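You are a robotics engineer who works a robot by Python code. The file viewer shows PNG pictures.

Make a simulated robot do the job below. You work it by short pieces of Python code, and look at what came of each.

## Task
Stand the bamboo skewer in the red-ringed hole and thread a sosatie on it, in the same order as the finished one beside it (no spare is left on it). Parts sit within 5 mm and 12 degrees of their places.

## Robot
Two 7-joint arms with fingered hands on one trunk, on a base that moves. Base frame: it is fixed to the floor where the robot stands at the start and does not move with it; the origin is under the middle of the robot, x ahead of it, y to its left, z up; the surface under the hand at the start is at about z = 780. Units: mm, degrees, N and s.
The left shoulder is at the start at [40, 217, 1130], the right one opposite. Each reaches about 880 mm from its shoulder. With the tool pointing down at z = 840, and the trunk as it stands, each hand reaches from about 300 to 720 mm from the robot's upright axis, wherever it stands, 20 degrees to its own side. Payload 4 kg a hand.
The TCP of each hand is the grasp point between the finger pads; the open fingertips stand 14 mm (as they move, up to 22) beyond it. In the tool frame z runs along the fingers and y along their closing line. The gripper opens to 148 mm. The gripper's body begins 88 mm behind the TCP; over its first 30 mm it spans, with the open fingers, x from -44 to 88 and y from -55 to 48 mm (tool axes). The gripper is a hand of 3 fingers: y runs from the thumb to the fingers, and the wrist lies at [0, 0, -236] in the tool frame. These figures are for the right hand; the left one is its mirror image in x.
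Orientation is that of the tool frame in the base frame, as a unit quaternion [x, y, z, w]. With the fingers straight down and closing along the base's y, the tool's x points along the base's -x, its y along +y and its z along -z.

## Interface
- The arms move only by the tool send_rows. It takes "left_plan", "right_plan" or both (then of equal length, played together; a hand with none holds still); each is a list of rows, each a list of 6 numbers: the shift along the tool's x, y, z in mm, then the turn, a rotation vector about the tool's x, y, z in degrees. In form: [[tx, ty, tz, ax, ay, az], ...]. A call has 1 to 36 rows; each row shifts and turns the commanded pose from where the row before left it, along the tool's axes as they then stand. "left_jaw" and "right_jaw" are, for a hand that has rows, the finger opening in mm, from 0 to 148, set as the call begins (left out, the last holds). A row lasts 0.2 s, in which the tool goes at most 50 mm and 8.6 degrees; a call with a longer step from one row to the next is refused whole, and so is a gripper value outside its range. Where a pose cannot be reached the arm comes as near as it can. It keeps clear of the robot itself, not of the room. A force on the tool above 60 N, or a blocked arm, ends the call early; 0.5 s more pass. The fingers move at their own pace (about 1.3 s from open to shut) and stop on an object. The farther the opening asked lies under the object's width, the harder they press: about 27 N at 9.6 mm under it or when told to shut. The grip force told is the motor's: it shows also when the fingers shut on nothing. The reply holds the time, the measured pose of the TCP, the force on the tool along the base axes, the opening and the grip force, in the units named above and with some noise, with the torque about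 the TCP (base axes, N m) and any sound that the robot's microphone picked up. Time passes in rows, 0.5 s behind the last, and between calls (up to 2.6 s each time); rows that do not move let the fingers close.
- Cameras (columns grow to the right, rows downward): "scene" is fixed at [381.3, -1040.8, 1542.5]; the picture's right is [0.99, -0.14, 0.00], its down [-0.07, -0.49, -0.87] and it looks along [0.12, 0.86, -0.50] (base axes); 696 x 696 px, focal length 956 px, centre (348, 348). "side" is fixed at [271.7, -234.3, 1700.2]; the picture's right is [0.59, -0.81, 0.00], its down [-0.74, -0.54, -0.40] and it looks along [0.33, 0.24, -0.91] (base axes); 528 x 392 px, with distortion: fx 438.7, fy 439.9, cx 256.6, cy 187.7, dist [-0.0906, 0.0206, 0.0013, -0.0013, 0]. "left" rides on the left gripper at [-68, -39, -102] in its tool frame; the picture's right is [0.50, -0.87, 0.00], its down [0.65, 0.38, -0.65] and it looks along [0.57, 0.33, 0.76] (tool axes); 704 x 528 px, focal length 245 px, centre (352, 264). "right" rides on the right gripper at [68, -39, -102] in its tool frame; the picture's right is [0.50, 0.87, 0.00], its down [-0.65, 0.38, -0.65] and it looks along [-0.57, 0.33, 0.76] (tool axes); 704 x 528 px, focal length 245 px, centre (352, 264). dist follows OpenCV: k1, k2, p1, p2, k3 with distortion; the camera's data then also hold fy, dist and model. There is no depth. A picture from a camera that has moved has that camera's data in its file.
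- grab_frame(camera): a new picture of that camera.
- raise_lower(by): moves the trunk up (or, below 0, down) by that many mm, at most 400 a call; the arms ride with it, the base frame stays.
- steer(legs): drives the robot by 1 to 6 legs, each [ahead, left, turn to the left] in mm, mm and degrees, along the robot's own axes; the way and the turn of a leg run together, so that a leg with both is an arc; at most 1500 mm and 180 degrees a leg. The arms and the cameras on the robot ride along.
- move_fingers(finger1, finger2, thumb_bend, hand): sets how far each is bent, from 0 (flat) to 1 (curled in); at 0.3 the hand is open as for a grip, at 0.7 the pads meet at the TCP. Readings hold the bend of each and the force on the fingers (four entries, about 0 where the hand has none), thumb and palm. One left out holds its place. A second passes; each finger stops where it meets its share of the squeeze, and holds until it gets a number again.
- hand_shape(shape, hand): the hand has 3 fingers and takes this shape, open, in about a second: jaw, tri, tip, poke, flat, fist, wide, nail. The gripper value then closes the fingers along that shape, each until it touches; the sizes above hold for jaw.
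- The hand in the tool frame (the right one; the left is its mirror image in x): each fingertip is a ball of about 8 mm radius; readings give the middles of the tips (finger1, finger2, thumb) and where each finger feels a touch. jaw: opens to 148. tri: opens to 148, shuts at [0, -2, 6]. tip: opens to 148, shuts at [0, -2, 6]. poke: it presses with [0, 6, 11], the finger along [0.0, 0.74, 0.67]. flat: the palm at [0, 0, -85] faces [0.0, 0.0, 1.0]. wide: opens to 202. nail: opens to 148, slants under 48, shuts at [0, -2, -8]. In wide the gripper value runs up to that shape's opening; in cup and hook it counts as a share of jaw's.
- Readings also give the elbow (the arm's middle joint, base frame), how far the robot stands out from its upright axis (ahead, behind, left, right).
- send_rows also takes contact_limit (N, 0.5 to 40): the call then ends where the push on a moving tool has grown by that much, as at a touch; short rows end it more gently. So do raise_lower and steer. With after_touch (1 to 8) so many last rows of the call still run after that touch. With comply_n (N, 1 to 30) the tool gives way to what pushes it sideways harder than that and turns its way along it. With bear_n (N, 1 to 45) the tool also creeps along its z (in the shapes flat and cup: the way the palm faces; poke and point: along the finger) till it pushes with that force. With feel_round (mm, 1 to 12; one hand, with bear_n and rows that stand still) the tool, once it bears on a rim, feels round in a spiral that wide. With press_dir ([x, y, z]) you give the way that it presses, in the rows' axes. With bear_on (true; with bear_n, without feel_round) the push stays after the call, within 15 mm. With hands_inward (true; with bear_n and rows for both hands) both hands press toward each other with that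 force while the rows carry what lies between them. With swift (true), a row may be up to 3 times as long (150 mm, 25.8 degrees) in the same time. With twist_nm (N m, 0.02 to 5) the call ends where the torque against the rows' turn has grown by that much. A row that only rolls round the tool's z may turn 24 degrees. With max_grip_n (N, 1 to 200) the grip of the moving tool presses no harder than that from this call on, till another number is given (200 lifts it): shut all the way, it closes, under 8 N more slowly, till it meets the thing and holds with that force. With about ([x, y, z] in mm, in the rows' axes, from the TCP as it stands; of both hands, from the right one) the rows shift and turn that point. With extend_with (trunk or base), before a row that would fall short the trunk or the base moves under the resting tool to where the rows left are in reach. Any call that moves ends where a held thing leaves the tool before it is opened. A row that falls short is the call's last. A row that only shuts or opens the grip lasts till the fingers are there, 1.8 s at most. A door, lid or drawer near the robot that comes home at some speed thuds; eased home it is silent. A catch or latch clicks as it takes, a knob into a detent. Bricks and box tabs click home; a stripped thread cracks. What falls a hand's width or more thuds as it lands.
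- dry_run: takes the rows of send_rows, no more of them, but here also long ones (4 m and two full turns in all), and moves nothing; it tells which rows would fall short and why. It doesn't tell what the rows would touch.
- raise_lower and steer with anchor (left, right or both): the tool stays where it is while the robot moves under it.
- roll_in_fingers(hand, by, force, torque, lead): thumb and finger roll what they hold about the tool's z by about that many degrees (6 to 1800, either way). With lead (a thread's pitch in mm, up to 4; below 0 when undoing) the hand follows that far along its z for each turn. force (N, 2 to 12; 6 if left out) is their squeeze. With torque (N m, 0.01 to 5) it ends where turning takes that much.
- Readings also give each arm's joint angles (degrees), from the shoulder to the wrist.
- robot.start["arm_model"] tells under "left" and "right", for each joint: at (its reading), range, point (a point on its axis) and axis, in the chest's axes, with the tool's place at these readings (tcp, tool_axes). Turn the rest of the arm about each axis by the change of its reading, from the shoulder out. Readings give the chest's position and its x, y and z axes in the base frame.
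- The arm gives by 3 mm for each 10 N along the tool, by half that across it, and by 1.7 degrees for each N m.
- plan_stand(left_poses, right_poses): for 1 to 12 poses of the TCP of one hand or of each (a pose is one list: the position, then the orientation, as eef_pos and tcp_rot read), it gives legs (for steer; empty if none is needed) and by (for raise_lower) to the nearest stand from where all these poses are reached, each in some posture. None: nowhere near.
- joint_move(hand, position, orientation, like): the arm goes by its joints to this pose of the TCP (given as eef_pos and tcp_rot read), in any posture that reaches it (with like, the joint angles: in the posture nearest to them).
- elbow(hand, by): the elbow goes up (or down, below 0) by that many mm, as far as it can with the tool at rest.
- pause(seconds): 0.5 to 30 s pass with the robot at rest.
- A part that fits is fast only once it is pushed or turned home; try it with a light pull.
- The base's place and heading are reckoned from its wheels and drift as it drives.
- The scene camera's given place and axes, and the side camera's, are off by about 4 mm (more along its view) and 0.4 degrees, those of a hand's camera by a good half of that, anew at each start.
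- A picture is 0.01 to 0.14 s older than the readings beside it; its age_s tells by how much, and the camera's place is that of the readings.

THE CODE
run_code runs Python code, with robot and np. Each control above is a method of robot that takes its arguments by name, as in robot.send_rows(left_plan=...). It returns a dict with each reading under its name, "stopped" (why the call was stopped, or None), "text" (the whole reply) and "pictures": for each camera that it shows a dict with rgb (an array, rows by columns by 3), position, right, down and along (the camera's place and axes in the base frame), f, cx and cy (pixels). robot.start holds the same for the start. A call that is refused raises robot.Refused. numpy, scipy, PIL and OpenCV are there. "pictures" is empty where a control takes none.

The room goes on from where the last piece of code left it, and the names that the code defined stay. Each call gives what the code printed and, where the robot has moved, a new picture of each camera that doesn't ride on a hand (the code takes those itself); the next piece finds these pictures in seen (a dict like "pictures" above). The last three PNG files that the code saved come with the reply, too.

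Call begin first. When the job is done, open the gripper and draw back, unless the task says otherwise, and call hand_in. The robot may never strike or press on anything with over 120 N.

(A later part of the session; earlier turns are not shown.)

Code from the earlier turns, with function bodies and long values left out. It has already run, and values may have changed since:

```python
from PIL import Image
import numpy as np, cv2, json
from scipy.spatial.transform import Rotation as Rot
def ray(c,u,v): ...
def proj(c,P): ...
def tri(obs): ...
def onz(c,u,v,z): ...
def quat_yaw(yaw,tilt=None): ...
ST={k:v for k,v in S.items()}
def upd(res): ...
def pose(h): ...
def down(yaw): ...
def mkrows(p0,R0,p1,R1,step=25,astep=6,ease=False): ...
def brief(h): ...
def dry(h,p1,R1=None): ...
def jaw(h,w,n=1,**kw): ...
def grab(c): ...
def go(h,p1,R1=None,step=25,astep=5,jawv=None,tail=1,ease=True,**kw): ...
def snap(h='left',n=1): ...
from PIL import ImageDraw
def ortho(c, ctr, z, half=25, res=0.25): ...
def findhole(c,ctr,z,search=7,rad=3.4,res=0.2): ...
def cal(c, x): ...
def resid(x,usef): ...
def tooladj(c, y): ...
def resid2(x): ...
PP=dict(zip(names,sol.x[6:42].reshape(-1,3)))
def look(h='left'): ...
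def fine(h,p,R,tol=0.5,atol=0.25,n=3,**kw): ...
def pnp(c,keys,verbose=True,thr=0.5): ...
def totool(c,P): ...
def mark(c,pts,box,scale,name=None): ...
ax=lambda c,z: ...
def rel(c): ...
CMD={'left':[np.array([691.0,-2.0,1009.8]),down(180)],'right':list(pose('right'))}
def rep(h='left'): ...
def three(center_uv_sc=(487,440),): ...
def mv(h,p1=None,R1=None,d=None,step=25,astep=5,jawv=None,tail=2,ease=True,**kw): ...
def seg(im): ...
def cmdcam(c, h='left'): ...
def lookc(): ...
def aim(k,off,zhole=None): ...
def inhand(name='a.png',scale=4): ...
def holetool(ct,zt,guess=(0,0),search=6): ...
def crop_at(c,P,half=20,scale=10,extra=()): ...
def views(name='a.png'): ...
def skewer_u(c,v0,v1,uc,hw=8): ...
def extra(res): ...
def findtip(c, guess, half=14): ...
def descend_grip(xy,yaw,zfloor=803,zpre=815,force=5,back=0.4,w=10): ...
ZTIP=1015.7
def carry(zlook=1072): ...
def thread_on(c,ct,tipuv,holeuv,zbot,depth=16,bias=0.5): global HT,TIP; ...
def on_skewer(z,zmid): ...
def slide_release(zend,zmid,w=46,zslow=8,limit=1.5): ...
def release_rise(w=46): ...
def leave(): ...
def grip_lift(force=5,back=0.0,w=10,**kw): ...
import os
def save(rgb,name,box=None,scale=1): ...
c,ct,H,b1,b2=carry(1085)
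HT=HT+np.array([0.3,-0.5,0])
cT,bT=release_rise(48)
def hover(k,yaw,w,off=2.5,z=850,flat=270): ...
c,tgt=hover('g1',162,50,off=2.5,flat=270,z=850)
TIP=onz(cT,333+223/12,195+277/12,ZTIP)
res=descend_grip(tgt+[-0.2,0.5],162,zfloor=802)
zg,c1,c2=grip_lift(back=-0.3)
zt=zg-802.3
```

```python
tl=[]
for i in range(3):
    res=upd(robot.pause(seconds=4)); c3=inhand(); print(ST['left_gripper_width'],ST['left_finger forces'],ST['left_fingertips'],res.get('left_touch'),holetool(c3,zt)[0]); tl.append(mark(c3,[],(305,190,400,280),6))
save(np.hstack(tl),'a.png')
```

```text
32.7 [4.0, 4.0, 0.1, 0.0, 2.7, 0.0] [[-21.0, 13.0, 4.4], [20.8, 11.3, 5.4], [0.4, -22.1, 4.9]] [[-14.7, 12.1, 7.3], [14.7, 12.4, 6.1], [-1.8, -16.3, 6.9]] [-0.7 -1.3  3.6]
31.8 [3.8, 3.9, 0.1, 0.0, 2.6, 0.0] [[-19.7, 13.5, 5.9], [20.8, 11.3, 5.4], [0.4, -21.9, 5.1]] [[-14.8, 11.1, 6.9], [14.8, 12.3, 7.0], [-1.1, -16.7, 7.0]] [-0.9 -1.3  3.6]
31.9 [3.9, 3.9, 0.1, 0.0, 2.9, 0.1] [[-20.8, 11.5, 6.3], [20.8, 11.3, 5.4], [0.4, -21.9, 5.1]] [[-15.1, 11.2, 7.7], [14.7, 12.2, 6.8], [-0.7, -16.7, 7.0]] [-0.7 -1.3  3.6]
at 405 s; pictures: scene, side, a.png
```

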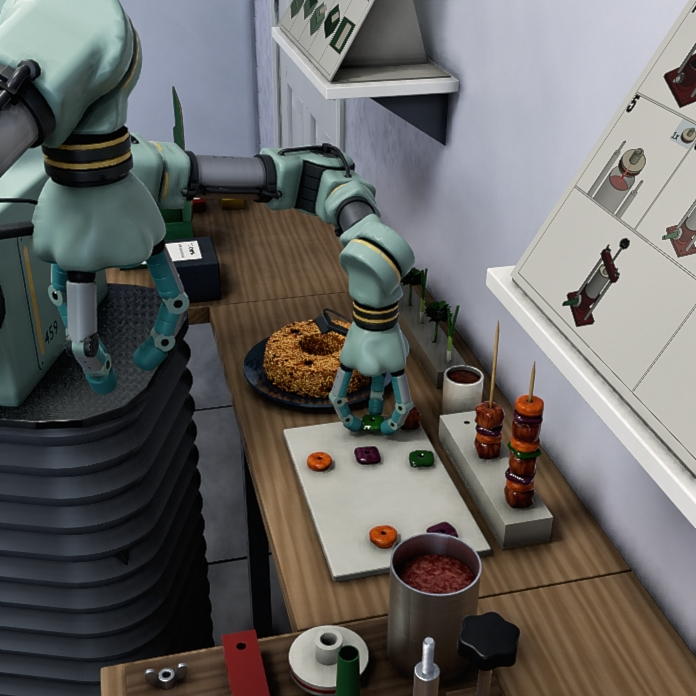

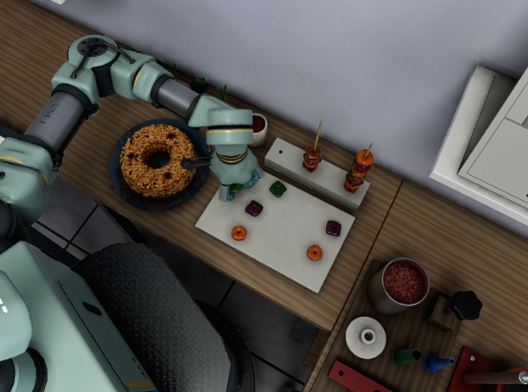

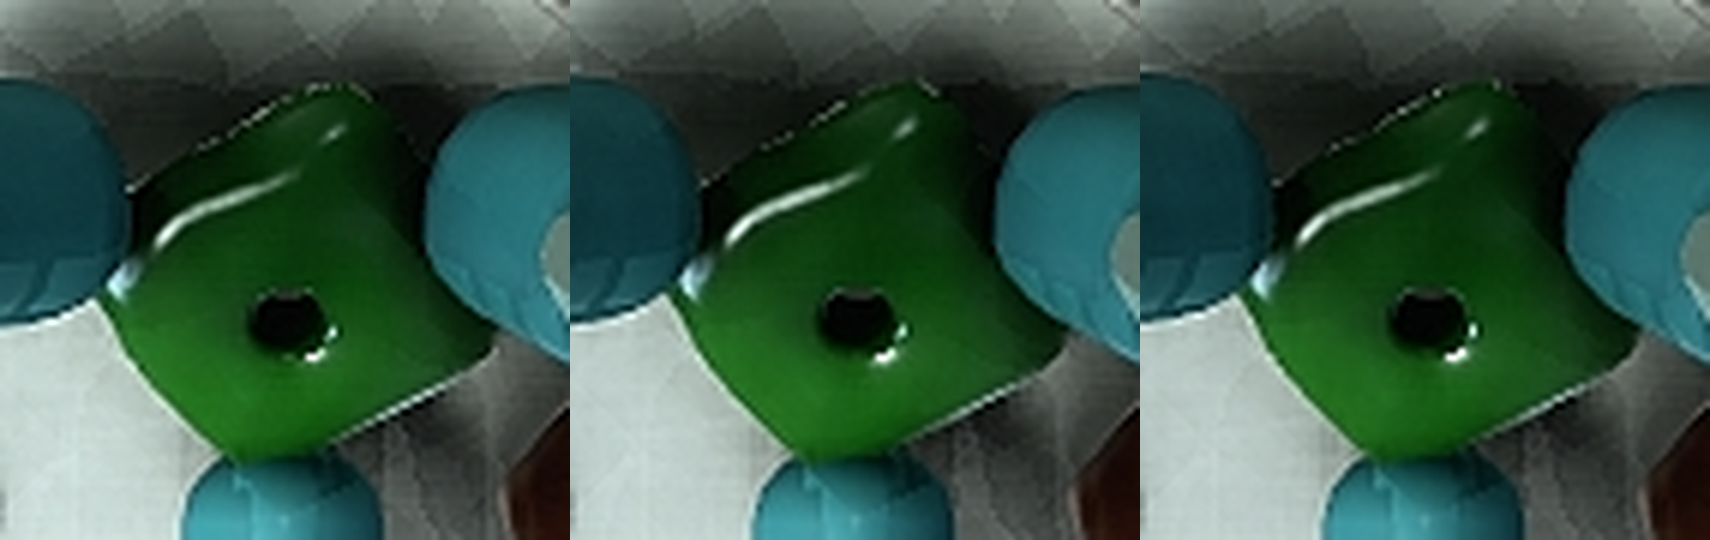

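```python
zt=4.4
mv('left',d=[0,0,40],step=8,tail=0); mv('left',[566,-30,865],step=12,tail=0)
c,ct,H,b1,b2=carry()
```

```text
!! off by [ 3.6 -1.4  0.5]
t 416.3 cmd [ 695.22  -79.11 1072.  ] meas-cmd [2.78 1.11 1.7 ] [-0.46 -0.11  0.57] F [0.32, -0.05, 0.21] w 32.1 ff [3.8, 3.5, 0.0, 0.0, 2.5, 0.1] elb [540.9, 147.4, 1241.3]
box tip (np.int64(331), np.int64(181), np.int64(371), np.int64(221)) box hole (np.int64(333), np.int64(224), np.int64(373), np.int64(264)) H [-0.3 -0.9  4.4]
at 417 s; pictures: scene, side, a.png
```

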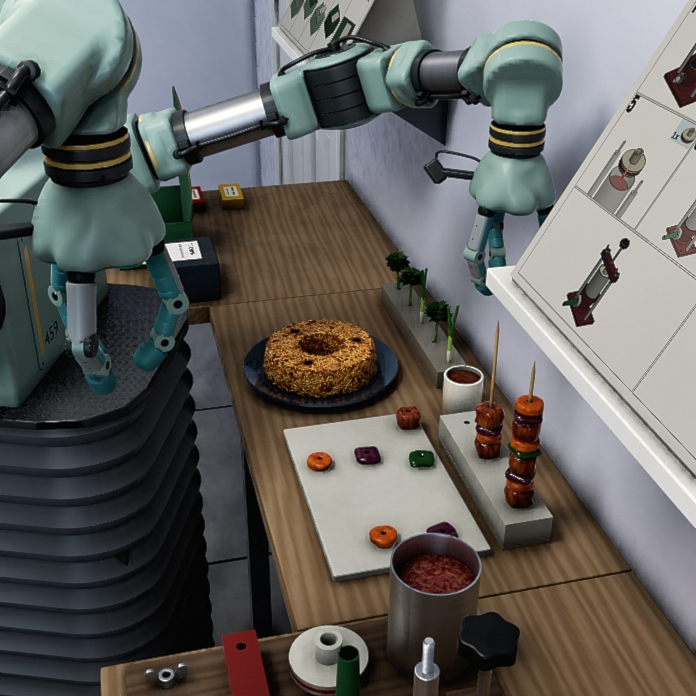

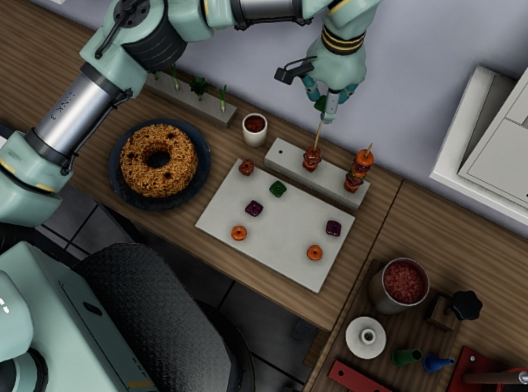

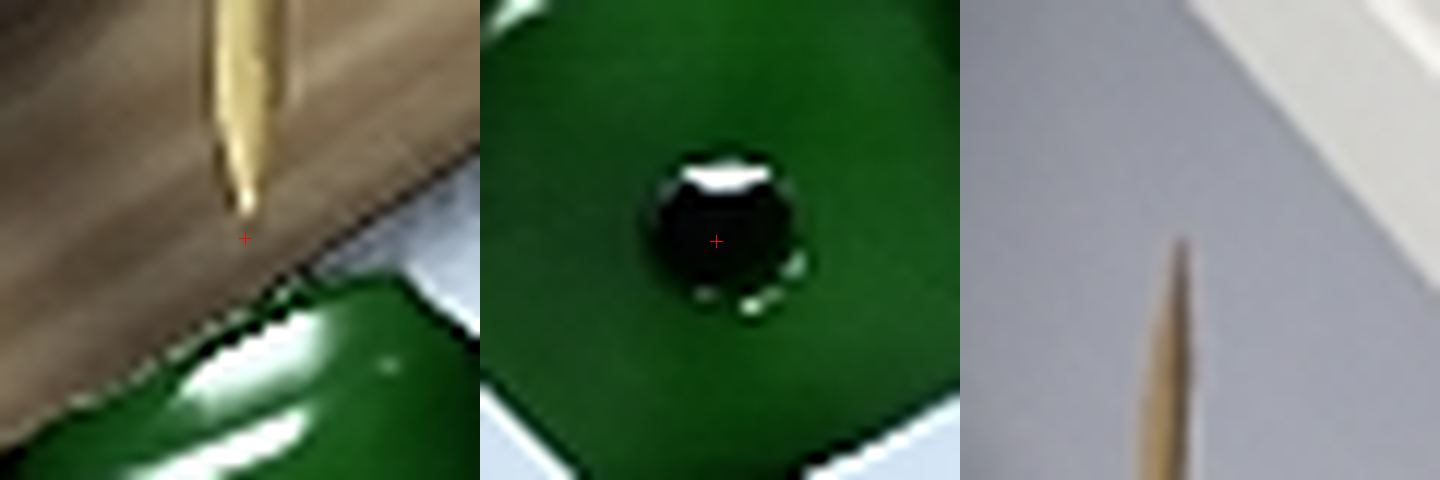

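```python
ZTIP=1015.0
res=thread_on(c,ct,(331+246/12,181+214/12),(333+243/12,224+233/12),zbot=15,depth=18)
```

```text
tip [ 694.22  -78.49 1015.  ] hole [-0.1  -1.13  4.4 ] tg [694.33 -79.62]
!! off by [4.37 1.12 3.1 ]
t 419.5 cmd [ 694.33  -79.62 1035.  ] meas-cmd [4.37 1.12 3.1 ] [-0.46 -0.23  0.57] F [0.4, 0.35, 0.43] w 32.3 ff [4.2, 4.1, 0.0, 0.0, 2.2, 0.1] elb [547.8, 155.9, 1214.3]
STOPPED: stopped in row 22 (left hand): the held thing left the tool; the commanded pose is now the measured one
SOUND heard thud
t 425.1 cmd [ 694.33  -79.62 1014.  ] meas-cmd [3.87 1.22 0.  ] [-0.46 -0.11  0.57] F [-0.06, -0.28, -0.15] w 16.8 ff [0.1, 0.1, 0.0, 0.0, 0.1, 0.0] elb [549.3, 159.4, 1201.2]
at 426 s; pictures: scene, side, a.png
```

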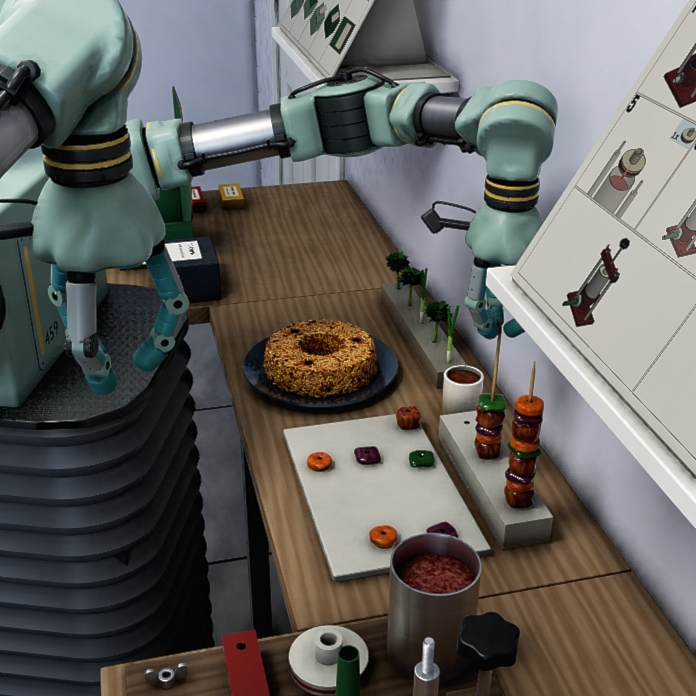

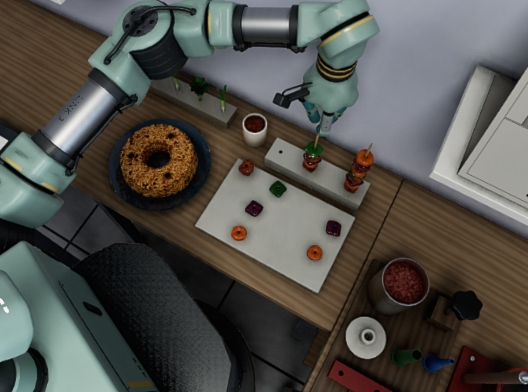

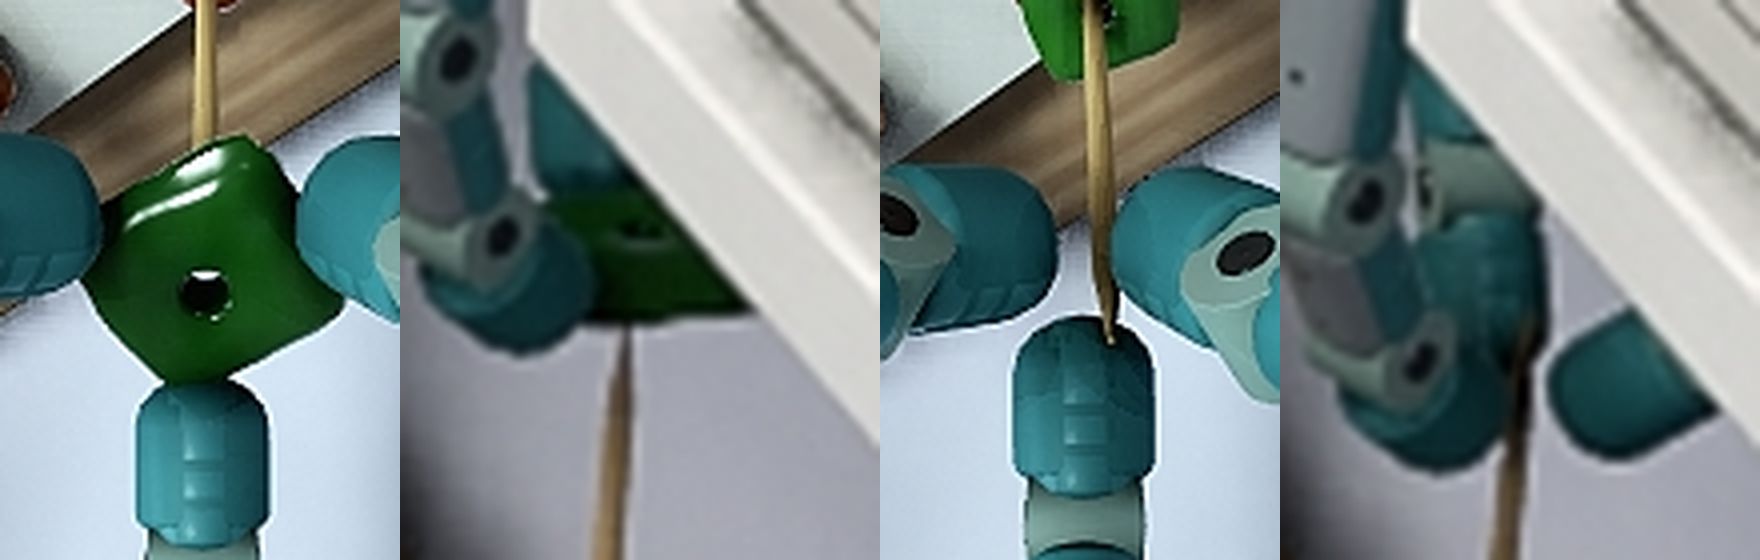

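```python
p,Rm=pose('left'); CMD['left']=[p-[0.8,0,0],Rot.from_rotvec(np.radians([-0.3,-0.1,0.35]))*down(180)]
ZTIP=1015.7
jaw('left',48,5); rep()
res=mv('left',[CMD['left'][0][0],CMD['left'][0][1],1052],down(180),step=8); rep()
cT=lookc(); sT=grab('scene'); t1,bT=crop_at(cT,[698,-77,ZTIP],25,12); print(bT)
leave(); mv('left',[570,-110,930],down(190),jawv=100); rep()
c=lookc()
save(np.hstack([t1,mark(sT,[],(450,310,556,520),600/210)]),'a.png'); save(c['rgb'],'b.png',(180,180,580,480),3.5)
```

```text
t 427.9 cmd [ 697.5  -78.5 1014.1] meas-cmd [0.8 0.  0. ] [-0.16 -0.13  0.22] F [-0.1, -0.03, -0.19] w 47.1 ff [0.0, 0.0, 0.0, 0.0, 0.1, 0.1] elb [549.3, 159.4, 1201.2]
t 430.1 cmd [ 697.5  -78.5 1052. ] meas-cmd [ 0.2 -0.6 -0.5] [-0.34 -0.11  0.  ] F [-0.13, -0.15, 0.3] w 47.1 ff [0.1, 0.0, 0.0, 0.1, 0.0, 0.1] elb [545.4, 153.3, 1226.4]
(np.int64(329), np.int64(190), np.int64(379), np.int64(240))
t 434.8 cmd [ 570. -110.  930.] meas-cmd [ 0.2 -0.9  1. ] [-0.32 -0.26  0.1 ] F [-0.22, 0.15, -0.68] w 100.2 ff [0.0, 0.0, 0.0, 0.0, 0.0, 0.1] elb [557.4, 168.6, 1124.1]
at 435 s; pictures: scene, side, a.png, b.png
```

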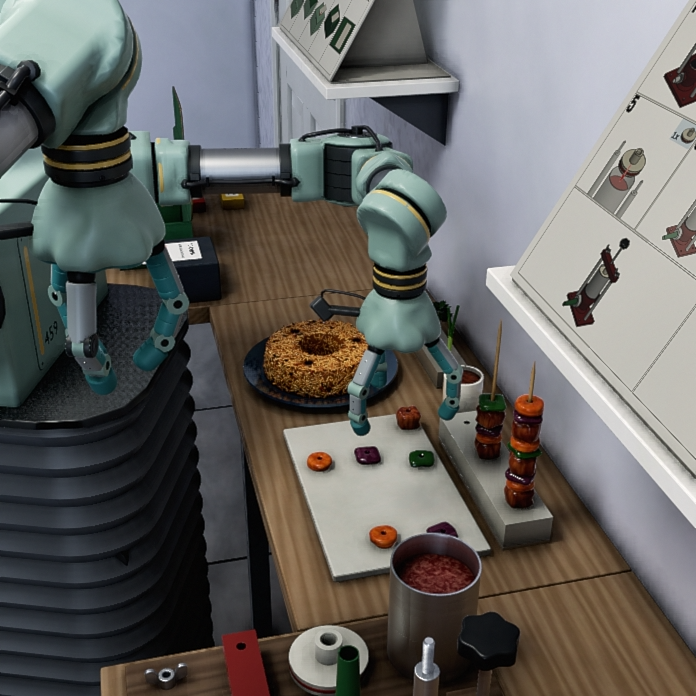

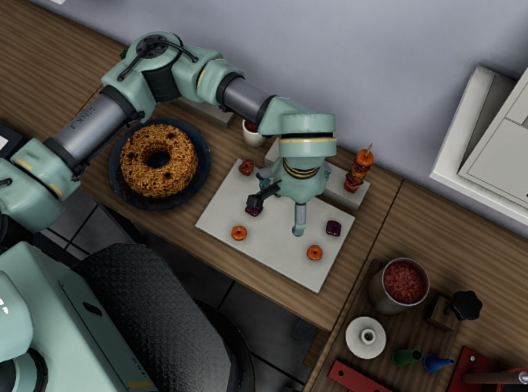

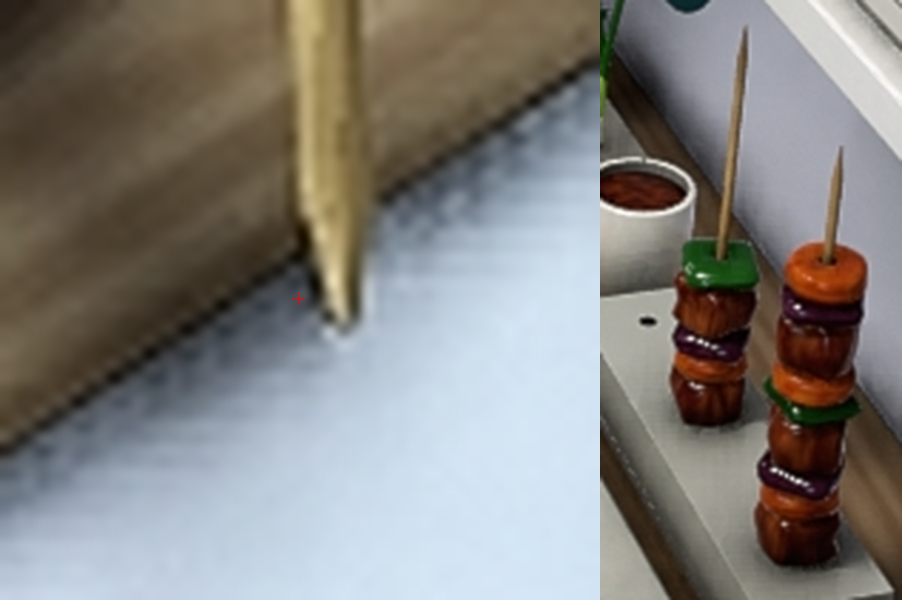

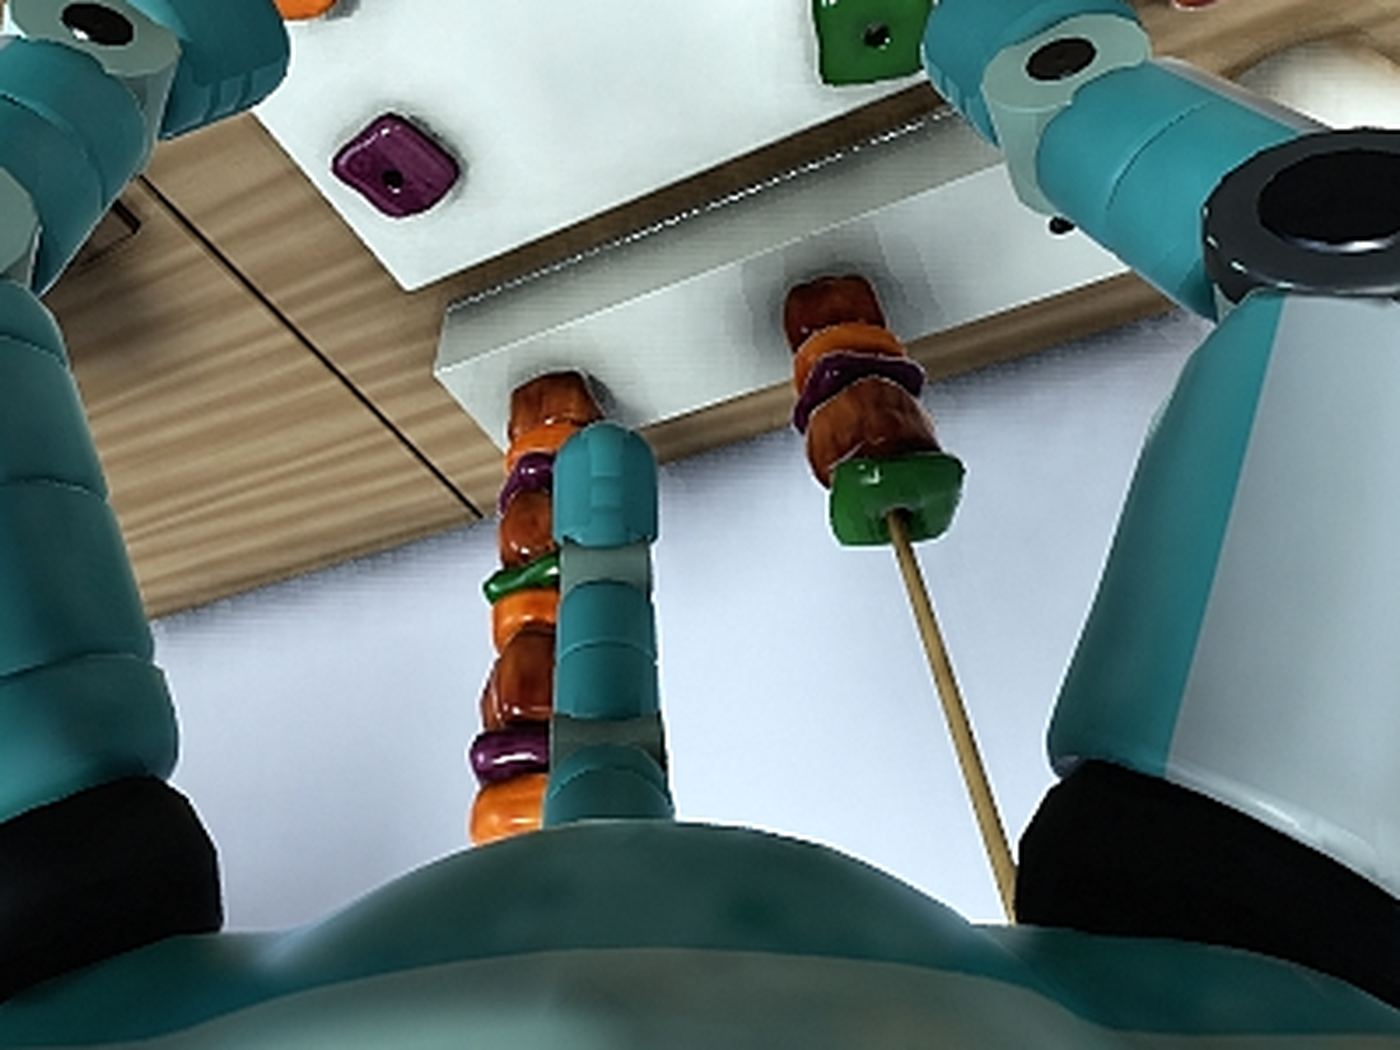

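```python
TIP=onz(cT,329+343/12,190+332/12,ZTIP); print('tip',TIP)
mv('left',[510,-60,890],down(172),jawv=46,tail=0)
c,tgt=hover('o1',172,46,off=0,z=850); print(ST['left_joint angles'])
```

```text
tip [ 700.95  -75.97 1015.7 ]
o1 hole [486.21 -35.04 804.77] vs map [-0.9   1.59  0.  ] score 1.22 tgt [486.21 -35.04]
t 439.1 cmd [486.11 -37.14 850.  ] meas-cmd [ 0.29 -0.46  0.5 ] [-0.12 -0.11  0.32] F [-0.15, 0.3, -0.21] w 46.4 ff [0.0, 0.1, 0.0, 0.1, 0.1, 0.0] elb [545.6, 234.0, 1062.7]
[77.5, 28.9, -83.7, 124.3, -139.3, 118.5, 151.3]
at 439 s; pictures: scene, side, a.png
```

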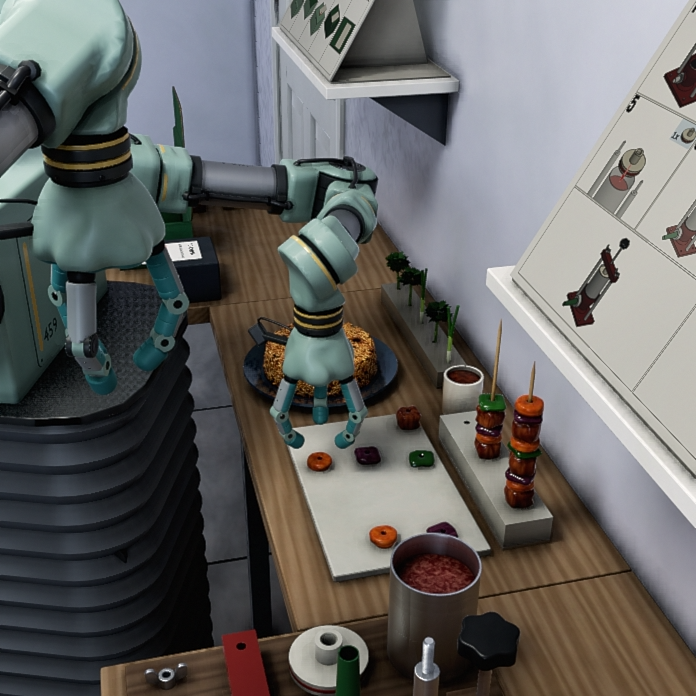

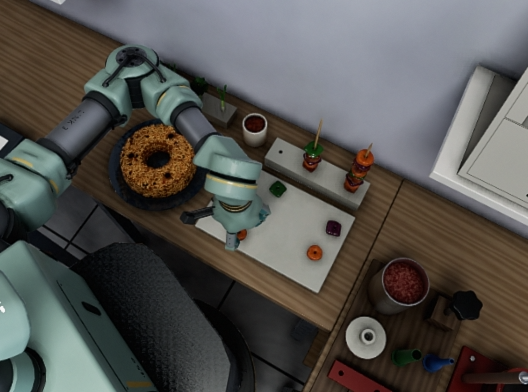

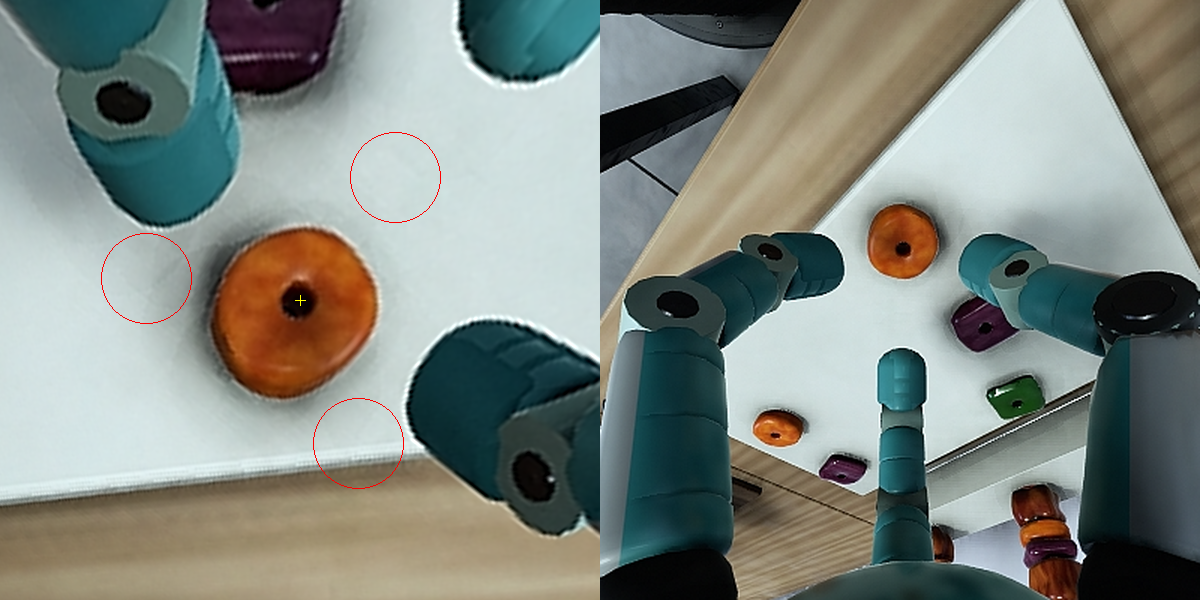

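```python
res=descend_grip(tgt,172,zfloor=802)
assert res is not None and res['stopped'] and CMD['left'][0][2]<810
zg,c1,c2=grip_lift(back=0.3)
zt=15.3-13.2; print(zg,zt,holetool(c1,zt),holetool(c2,zt))
os.replace('a.png','b.png')
assert min(np.array(ST['left_finger forces'])[[0,1,4]])>2
mv('left',d=[0,0,50],step=10,tail=0)
c,ct,H,b1,b2=carry()
```

```text
STOPPED: stopped in row 12 (left hand): the force on the tool changed by as much as was asked; the commanded pose now lies on the row's line, as far along as the tool got
t 445.1 cmd [486.21 -35.04 808.6 ] meas-cmd [-0.11 -1.06  0.  ] [-0.12 -0.11  0.32] F [-0.23, -0.12, -0.45] w 46.7 ff [0.3, 0.3, 0.0, 0.1, 0.0, 0.1] elb [538.5, 239.6, 1035.9]
[None, [25.0, 17.4, 15.4], None]
t 448.2 cmd [486.21 -35.04 808.9 ] meas-cmd [-0.21 -1.06 -0.4 ] [-0.12 -0.11  0.32] F [-0.03, -0.06, 0.63] w 30.0 ff [3.8, 4.7, 0.0, 0.1, 3.6, 0.0] elb [537.7, 239.1, 1033.8]
[[-18.9, 10.2, 6.7], [19.4, 11.1, 5.3], [-0.6, -22.0, 5.1]] [[-13.5, 9.3, 6.4], [14.4, 7.9, 5.7], [2.6, -16.3, 5.4]]
t 450.4 cmd [486.21 -35.04 816.9 ] meas-cmd [-0.61  0.04 -2.1 ] [-0.12 -0.11  0.32] F [0.23, -0.01, 0.12] w 30.0 ff [3.7, 4.8, 0.1, 0.0, 3.6, 0.1] elb [537.4, 240.4, 1040.2]
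808.9 2.1000000000000014 (array([-0.1, -0.1,  2.1]), np.float64(1.276172298889776)) (array([-0.1, -0.1,  2.1]), np.float64(1.2166641596120416))
t 460.9 cmd [ 700.95  -75.97 1072.  ] meas-cmd [-0.85  0.97 -1.2 ] [ 0.11 -0.11 -0.11] F [0.37, 0.07, -0.21] w 30.8 ff [3.4, 5.1, 0.0, 0.0, 3.4, 0.1] elb [538.6, 149.0, 1242.8]
box tip (np.int64(331), np.int64(181), np.int64(371), np.int64(221)) box hole (np.int64(330), np.int64(228), np.int64(370), np.int64(268)) H [0.1 0.7 2.1]
at 461 s; pictures: scene, side, b.png, a.png
```

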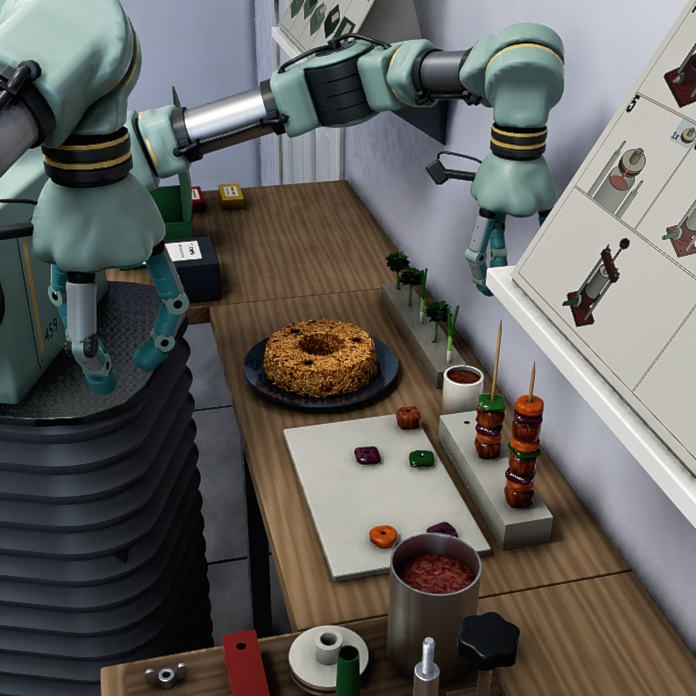

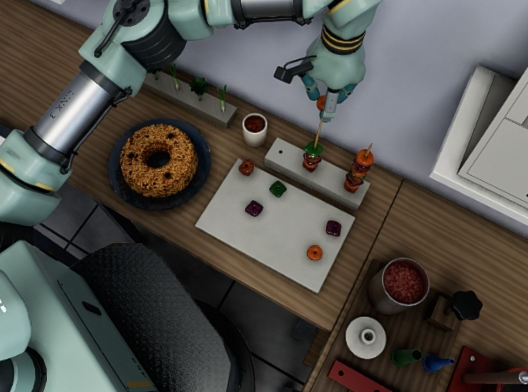

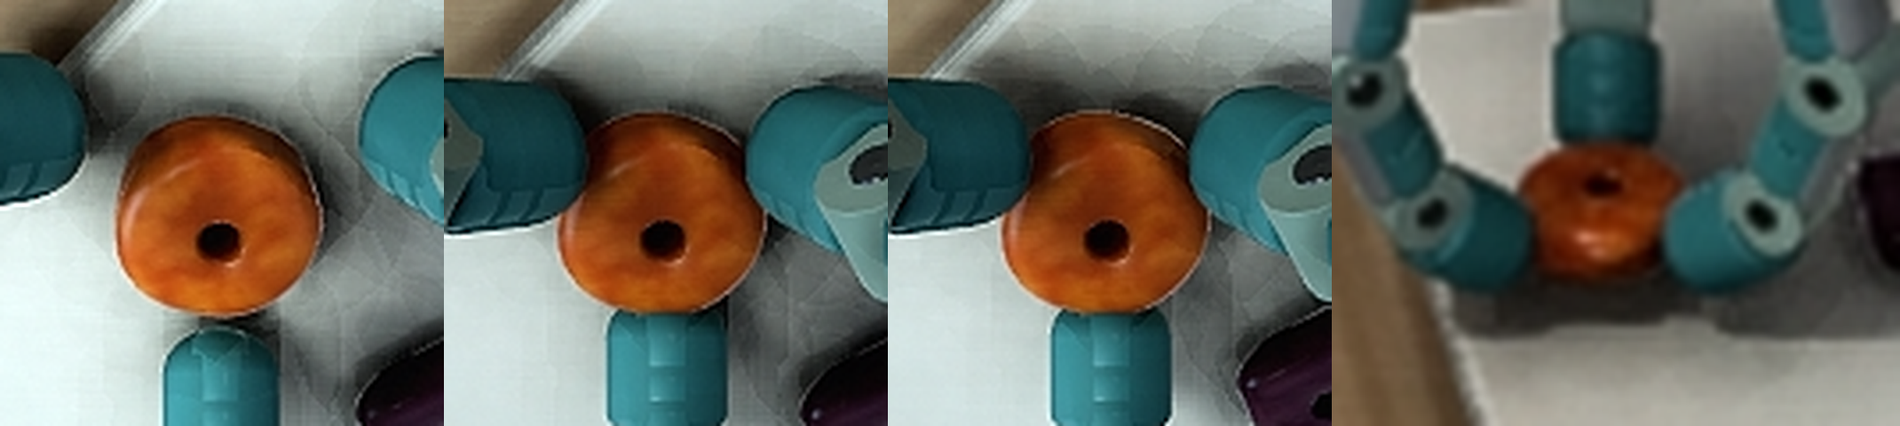

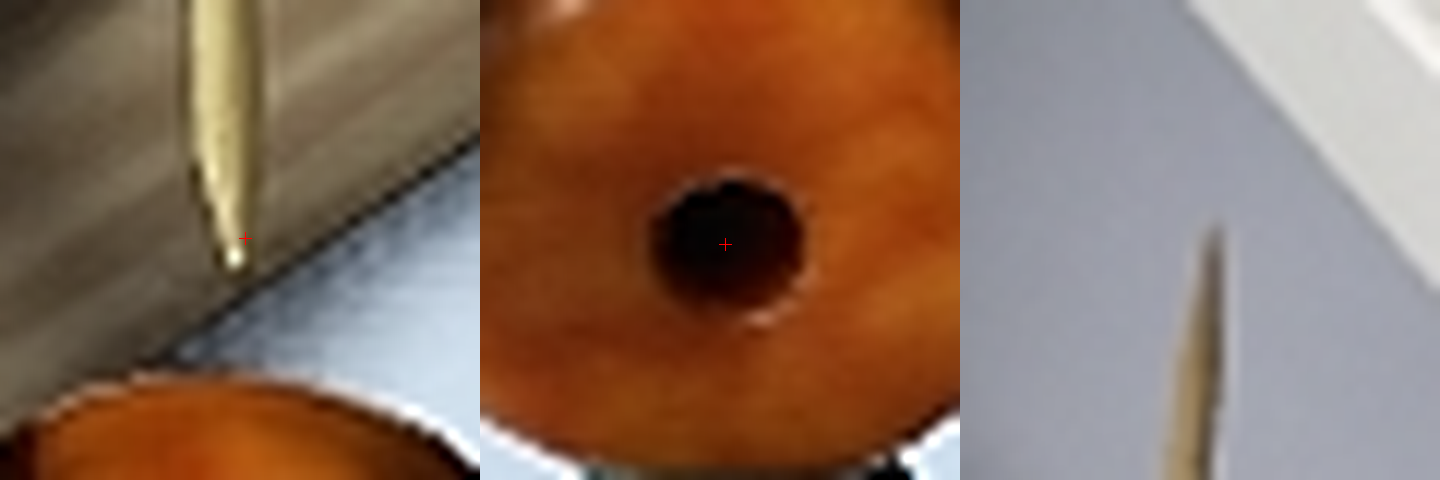

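```python
ZTIP=1017.0; FOOT=np.array([699.3,-77.4,822.8])
res=thread_on(c,ct,(331+234/12,181+268/12),(330+249/12,228+249/12),zbot=15.3,depth=20)
```

```text
tip [ 701.68  -77.15 1017.  ] hole [0.81 0.94 2.1 ] tg [700.87 -76.21]
t 463.9 cmd [ 700.87  -76.21 1037.3 ] meas-cmd [-0.57  0.51 -1.8 ] [ 0.11 -0.11 -0.11] F [-0.03, -0.16, 0.19] w 30.8 ff [3.8, 4.6, 0.0, 0.0, 3.6, 0.0] elb [546.3, 155.6, 1221.6]
t 469.1 cmd [ 700.87  -76.21 1012.3 ] meas-cmd [ 0.23  0.11 -1.2 ] [ 0.11 -0.11 -0.11] F [-0.12, 0.15, -0.63] w 30.7 ff [3.2, 4.9, 0.1, 0.0, 3.3, 0.1] elb [550.1, 159.8, 1201.2]
at 470 s; pictures: scene, side, a.png
```

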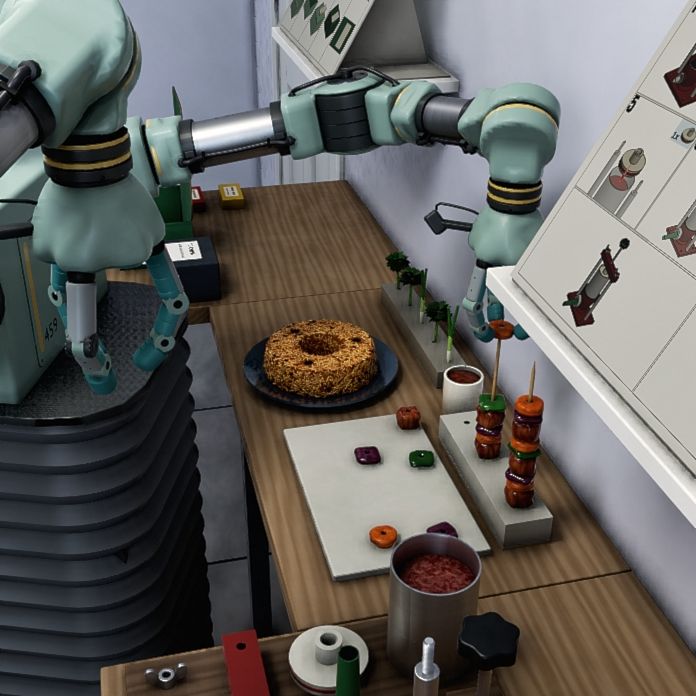

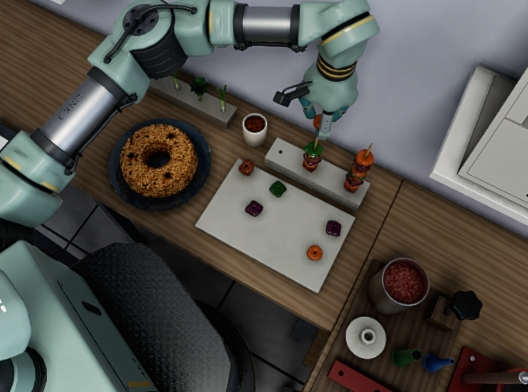

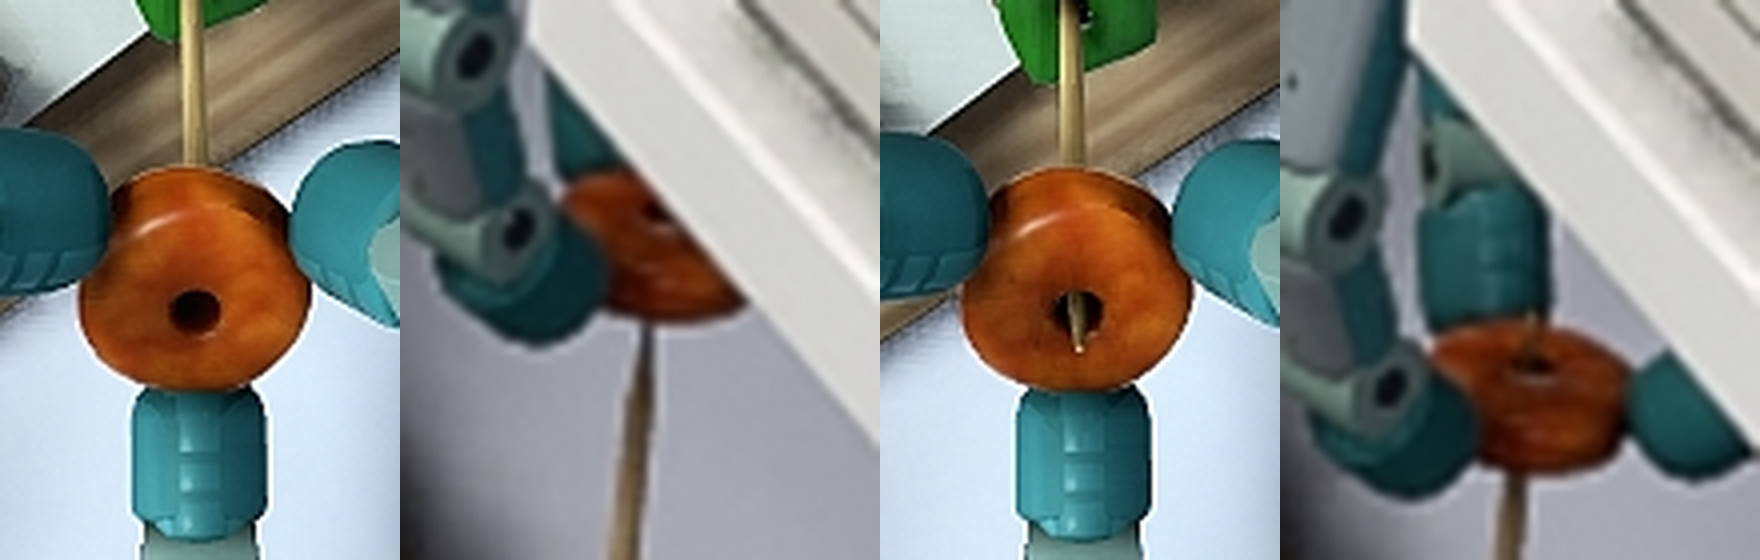

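```python
res=slide_release(935.5,8)
assert not res['stopped'] or CMD['left'][0][2]<940
cT,bT=release_rise(46)
os.replace('a.png','b.png')
leave(); mv('left',[575,-45,940],down(156),tail=0); mv('left',[580,-20,865],jawv=45,tail=0)
c,tgt=hover('m1',156,45,off=1.0,flat=30,z=858)
```

```text
t 475.2 cmd [699.87 -76.31 943.5 ] meas-cmd [ 1.73  0.51 -2.  ] [ 0.11 -0.11 -0.11] F [-0.07, -0.08, -0.07] w 30.7 ff [3.5, 4.7, 0.0, 0.0, 3.1, 0.1] elb [552.7, 166.6, 1157.7]
t 477.6 cmd [699.77 -76.32 935.5 ] meas-cmd [ 0.23  0.52 -2.3 ] [ 0.11 -0.11 -0.11] F [0.0, 0.15, 0.05] w 30.2 ff [3.6, 4.5, 0.0, 0.0, 3.4, 0.0] elb [557.5, 166.0, 1151.7]
[]
t 480.3 cmd [699.77 -76.32 935.5 ] meas-cmd [ 0.13  0.32 -2.3 ] [ 0.11 -0.11 -0.11] F [0.04, -0.09, 0.12] w 45.9 ff [0.0, 0.1, 0.0, 0.0, 0.1, 0.1] elb [558.3, 166.3, 1153.3]
t 486.5 cmd [ 699.77  -76.32 1050.  ] meas-cmd [ 1.53  0.12 -2.4 ] [ 0.11 -0.11 -0.11] F [-0.43, 0.27, 0.09] w 45.9 ff [0.1, 0.1, 0.0, 0.0, 0.0, 0.0] elb [542.1, 154.0, 1232.3]
box (np.int64(327), np.int64(196), np.int64(377), np.int64(246))
!! off by [ 1.38 -1.79 -3.2 ]
m1 hole [618.42  40.79 818.24] vs map [-0.    0.69  0.  ] score 1.15 tgt [619.42  40.89]
t 495.5 cmd [618.42  39.69 858.  ] meas-cmd [ 1.48 -1.69 -3.  ] [-0.34  0.07  0.23] F [-0.07, 0.0, 0.04] w 46.0 ff [0.1, 0.0, 0.0, 0.0, 0.1, 0.1] elb [526.5, 306.5, 1100.2]
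at 496 s; pictures: scene, side, b.png, a.png
```

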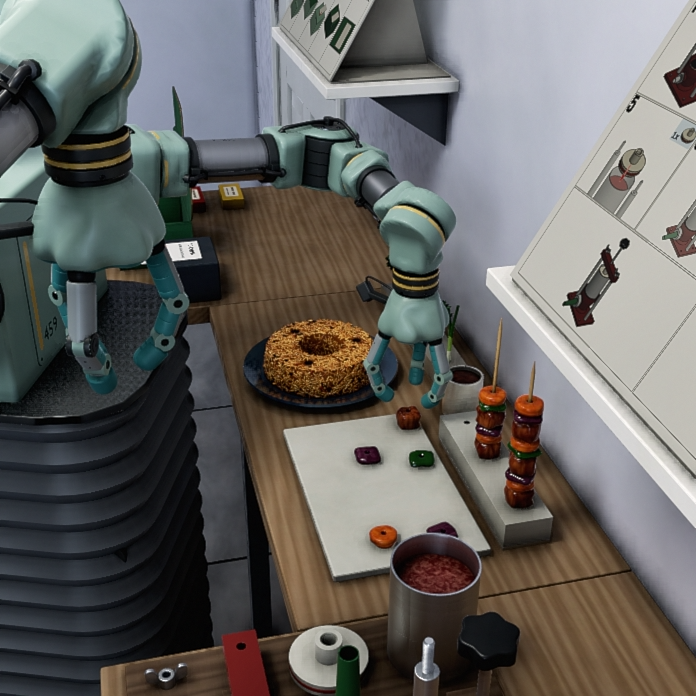

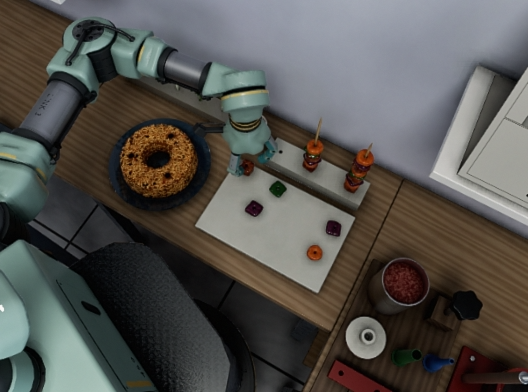

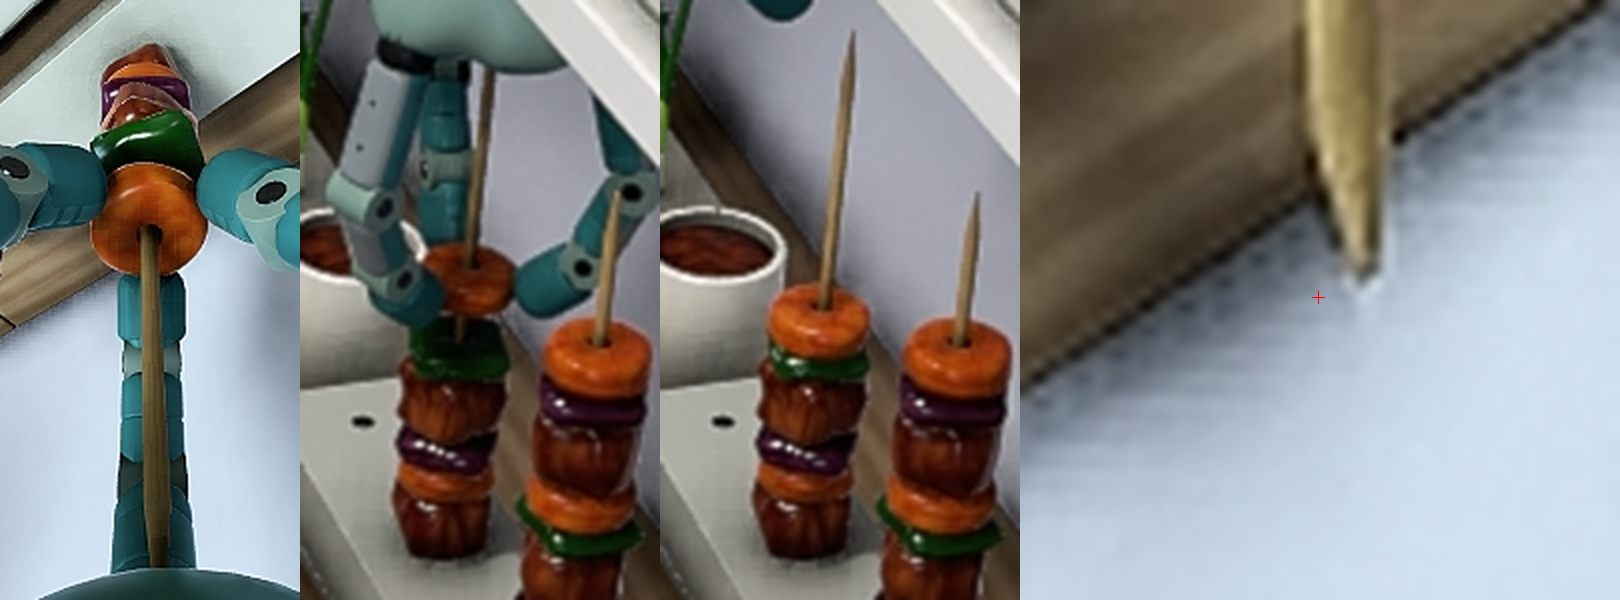

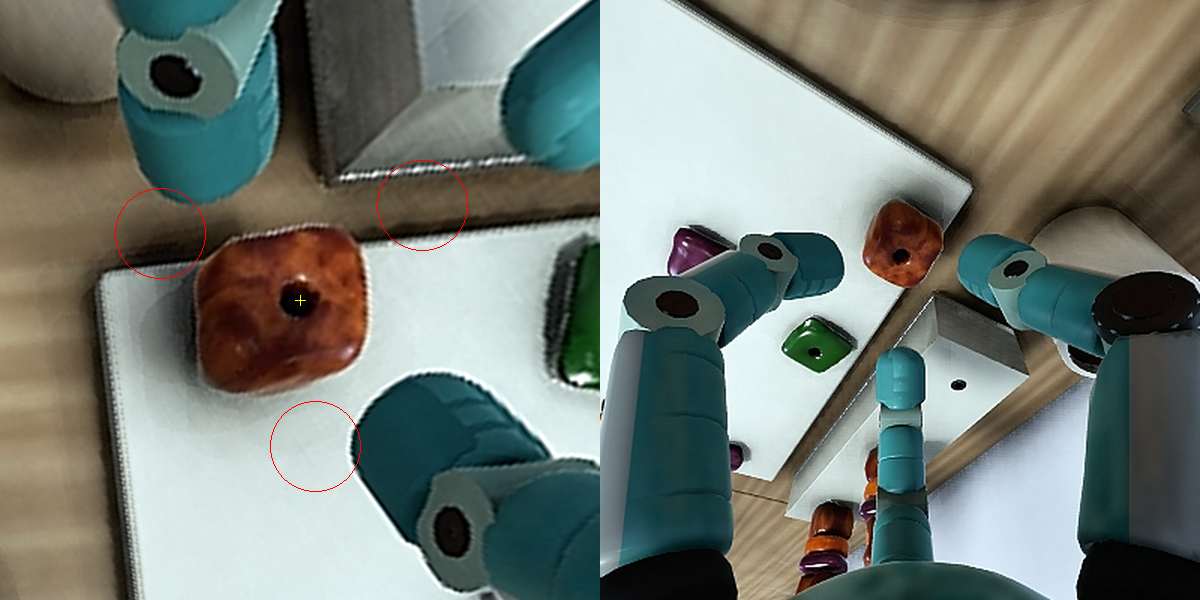

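```python
TIP=onz(cT,327+342/12,196+282/12,1017.9); print('tip',TIP)
CMD['left'][0]=CMD['left'][0]-[0,0,2.3]; ZTIP=1015.7; FOOT=np.array([698.6,-77.6,821.5]); TIP[2]=ZTIP
c,tgt=hover('m1',156,45,off=1.0,flat=30,z=850)
mv('left',[tgt[0],tgt[1],842],step=10)
res=mv('left',[tgt[0],tgt[1],813.5],step=3,contact_limit=2); rep()
assert not res['stopped']
zg,c1,c2=grip_lift(force=7)
zt=zg-818.6; print(zg,zt,holetool(c1,zt),holetool(c2,zt))
```

```text
tip [ 701.54  -74.43 1017.9 ]
m1 hole [617.82  41.99 818.24] vs map [-0.6   1.89  0.  ] score 1.16 tgt [618.82  42.09]
t 496.9 cmd [618.42  39.69 850.  ] meas-cmd [-0.02 -1.59  0.3 ] [-0.34  0.07  0.23] F [-0.19, 0.25, -0.22] w 46.0 ff [0.1, 0.0, 0.0, 0.0, 0.0, 0.1] elb [527.2, 309.6, 1095.2]
t 501.1 cmd [618.82  42.09 813.5 ] meas-cmd [ 1.78  0.01 -0.4 ] [-0.34  0.07  0.23] F [0.04, 0.19, 0.18] w 46.0 ff [0.1, 0.0, 0.0, 0.1, 0.0, 0.0] elb [526.8, 307.8, 1076.0]
t 504.0 cmd [618.82  42.09 813.5 ] meas-cmd [ 1.78  0.11 -0.4 ] [-0.34  0.07  0.23] F [0.08, 0.12, 0.32] w 30.0 ff [5.7, 6.0, 0.1, 0.1, 5.7, 0.0] elb [526.8, 307.8, 1076.0]
[[-18.6, 10.9, 4.8], [18.2, 10.3, 4.8], [-0.1, -21.9, 4.6]] [[-14.0, 8.1, 4.9], [15.3, 7.4, 5.7], [2.0, -16.6, 5.4]]
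t 506.2 cmd [618.82  42.09 821.5 ] meas-cmd [ 1.08 -0.19  0.9 ] [-0.34  0.07  0.1 ] F [-0.14, 0.21, -0.59] w 30.1 ff [5.2, 6.6, 0.1, 0.1, 6.4, 0.0] elb [527.1, 309.3, 1078.4]
813.5 -5.100000000000023 (array([-0.7, -0.5, -5.1]), np.float64(1.1171746804463343)) (array([-0.7, -0.5, -5.1]), np.float64(1.175215247511264))
at 507 s; pictures: scene, side, a.png
```

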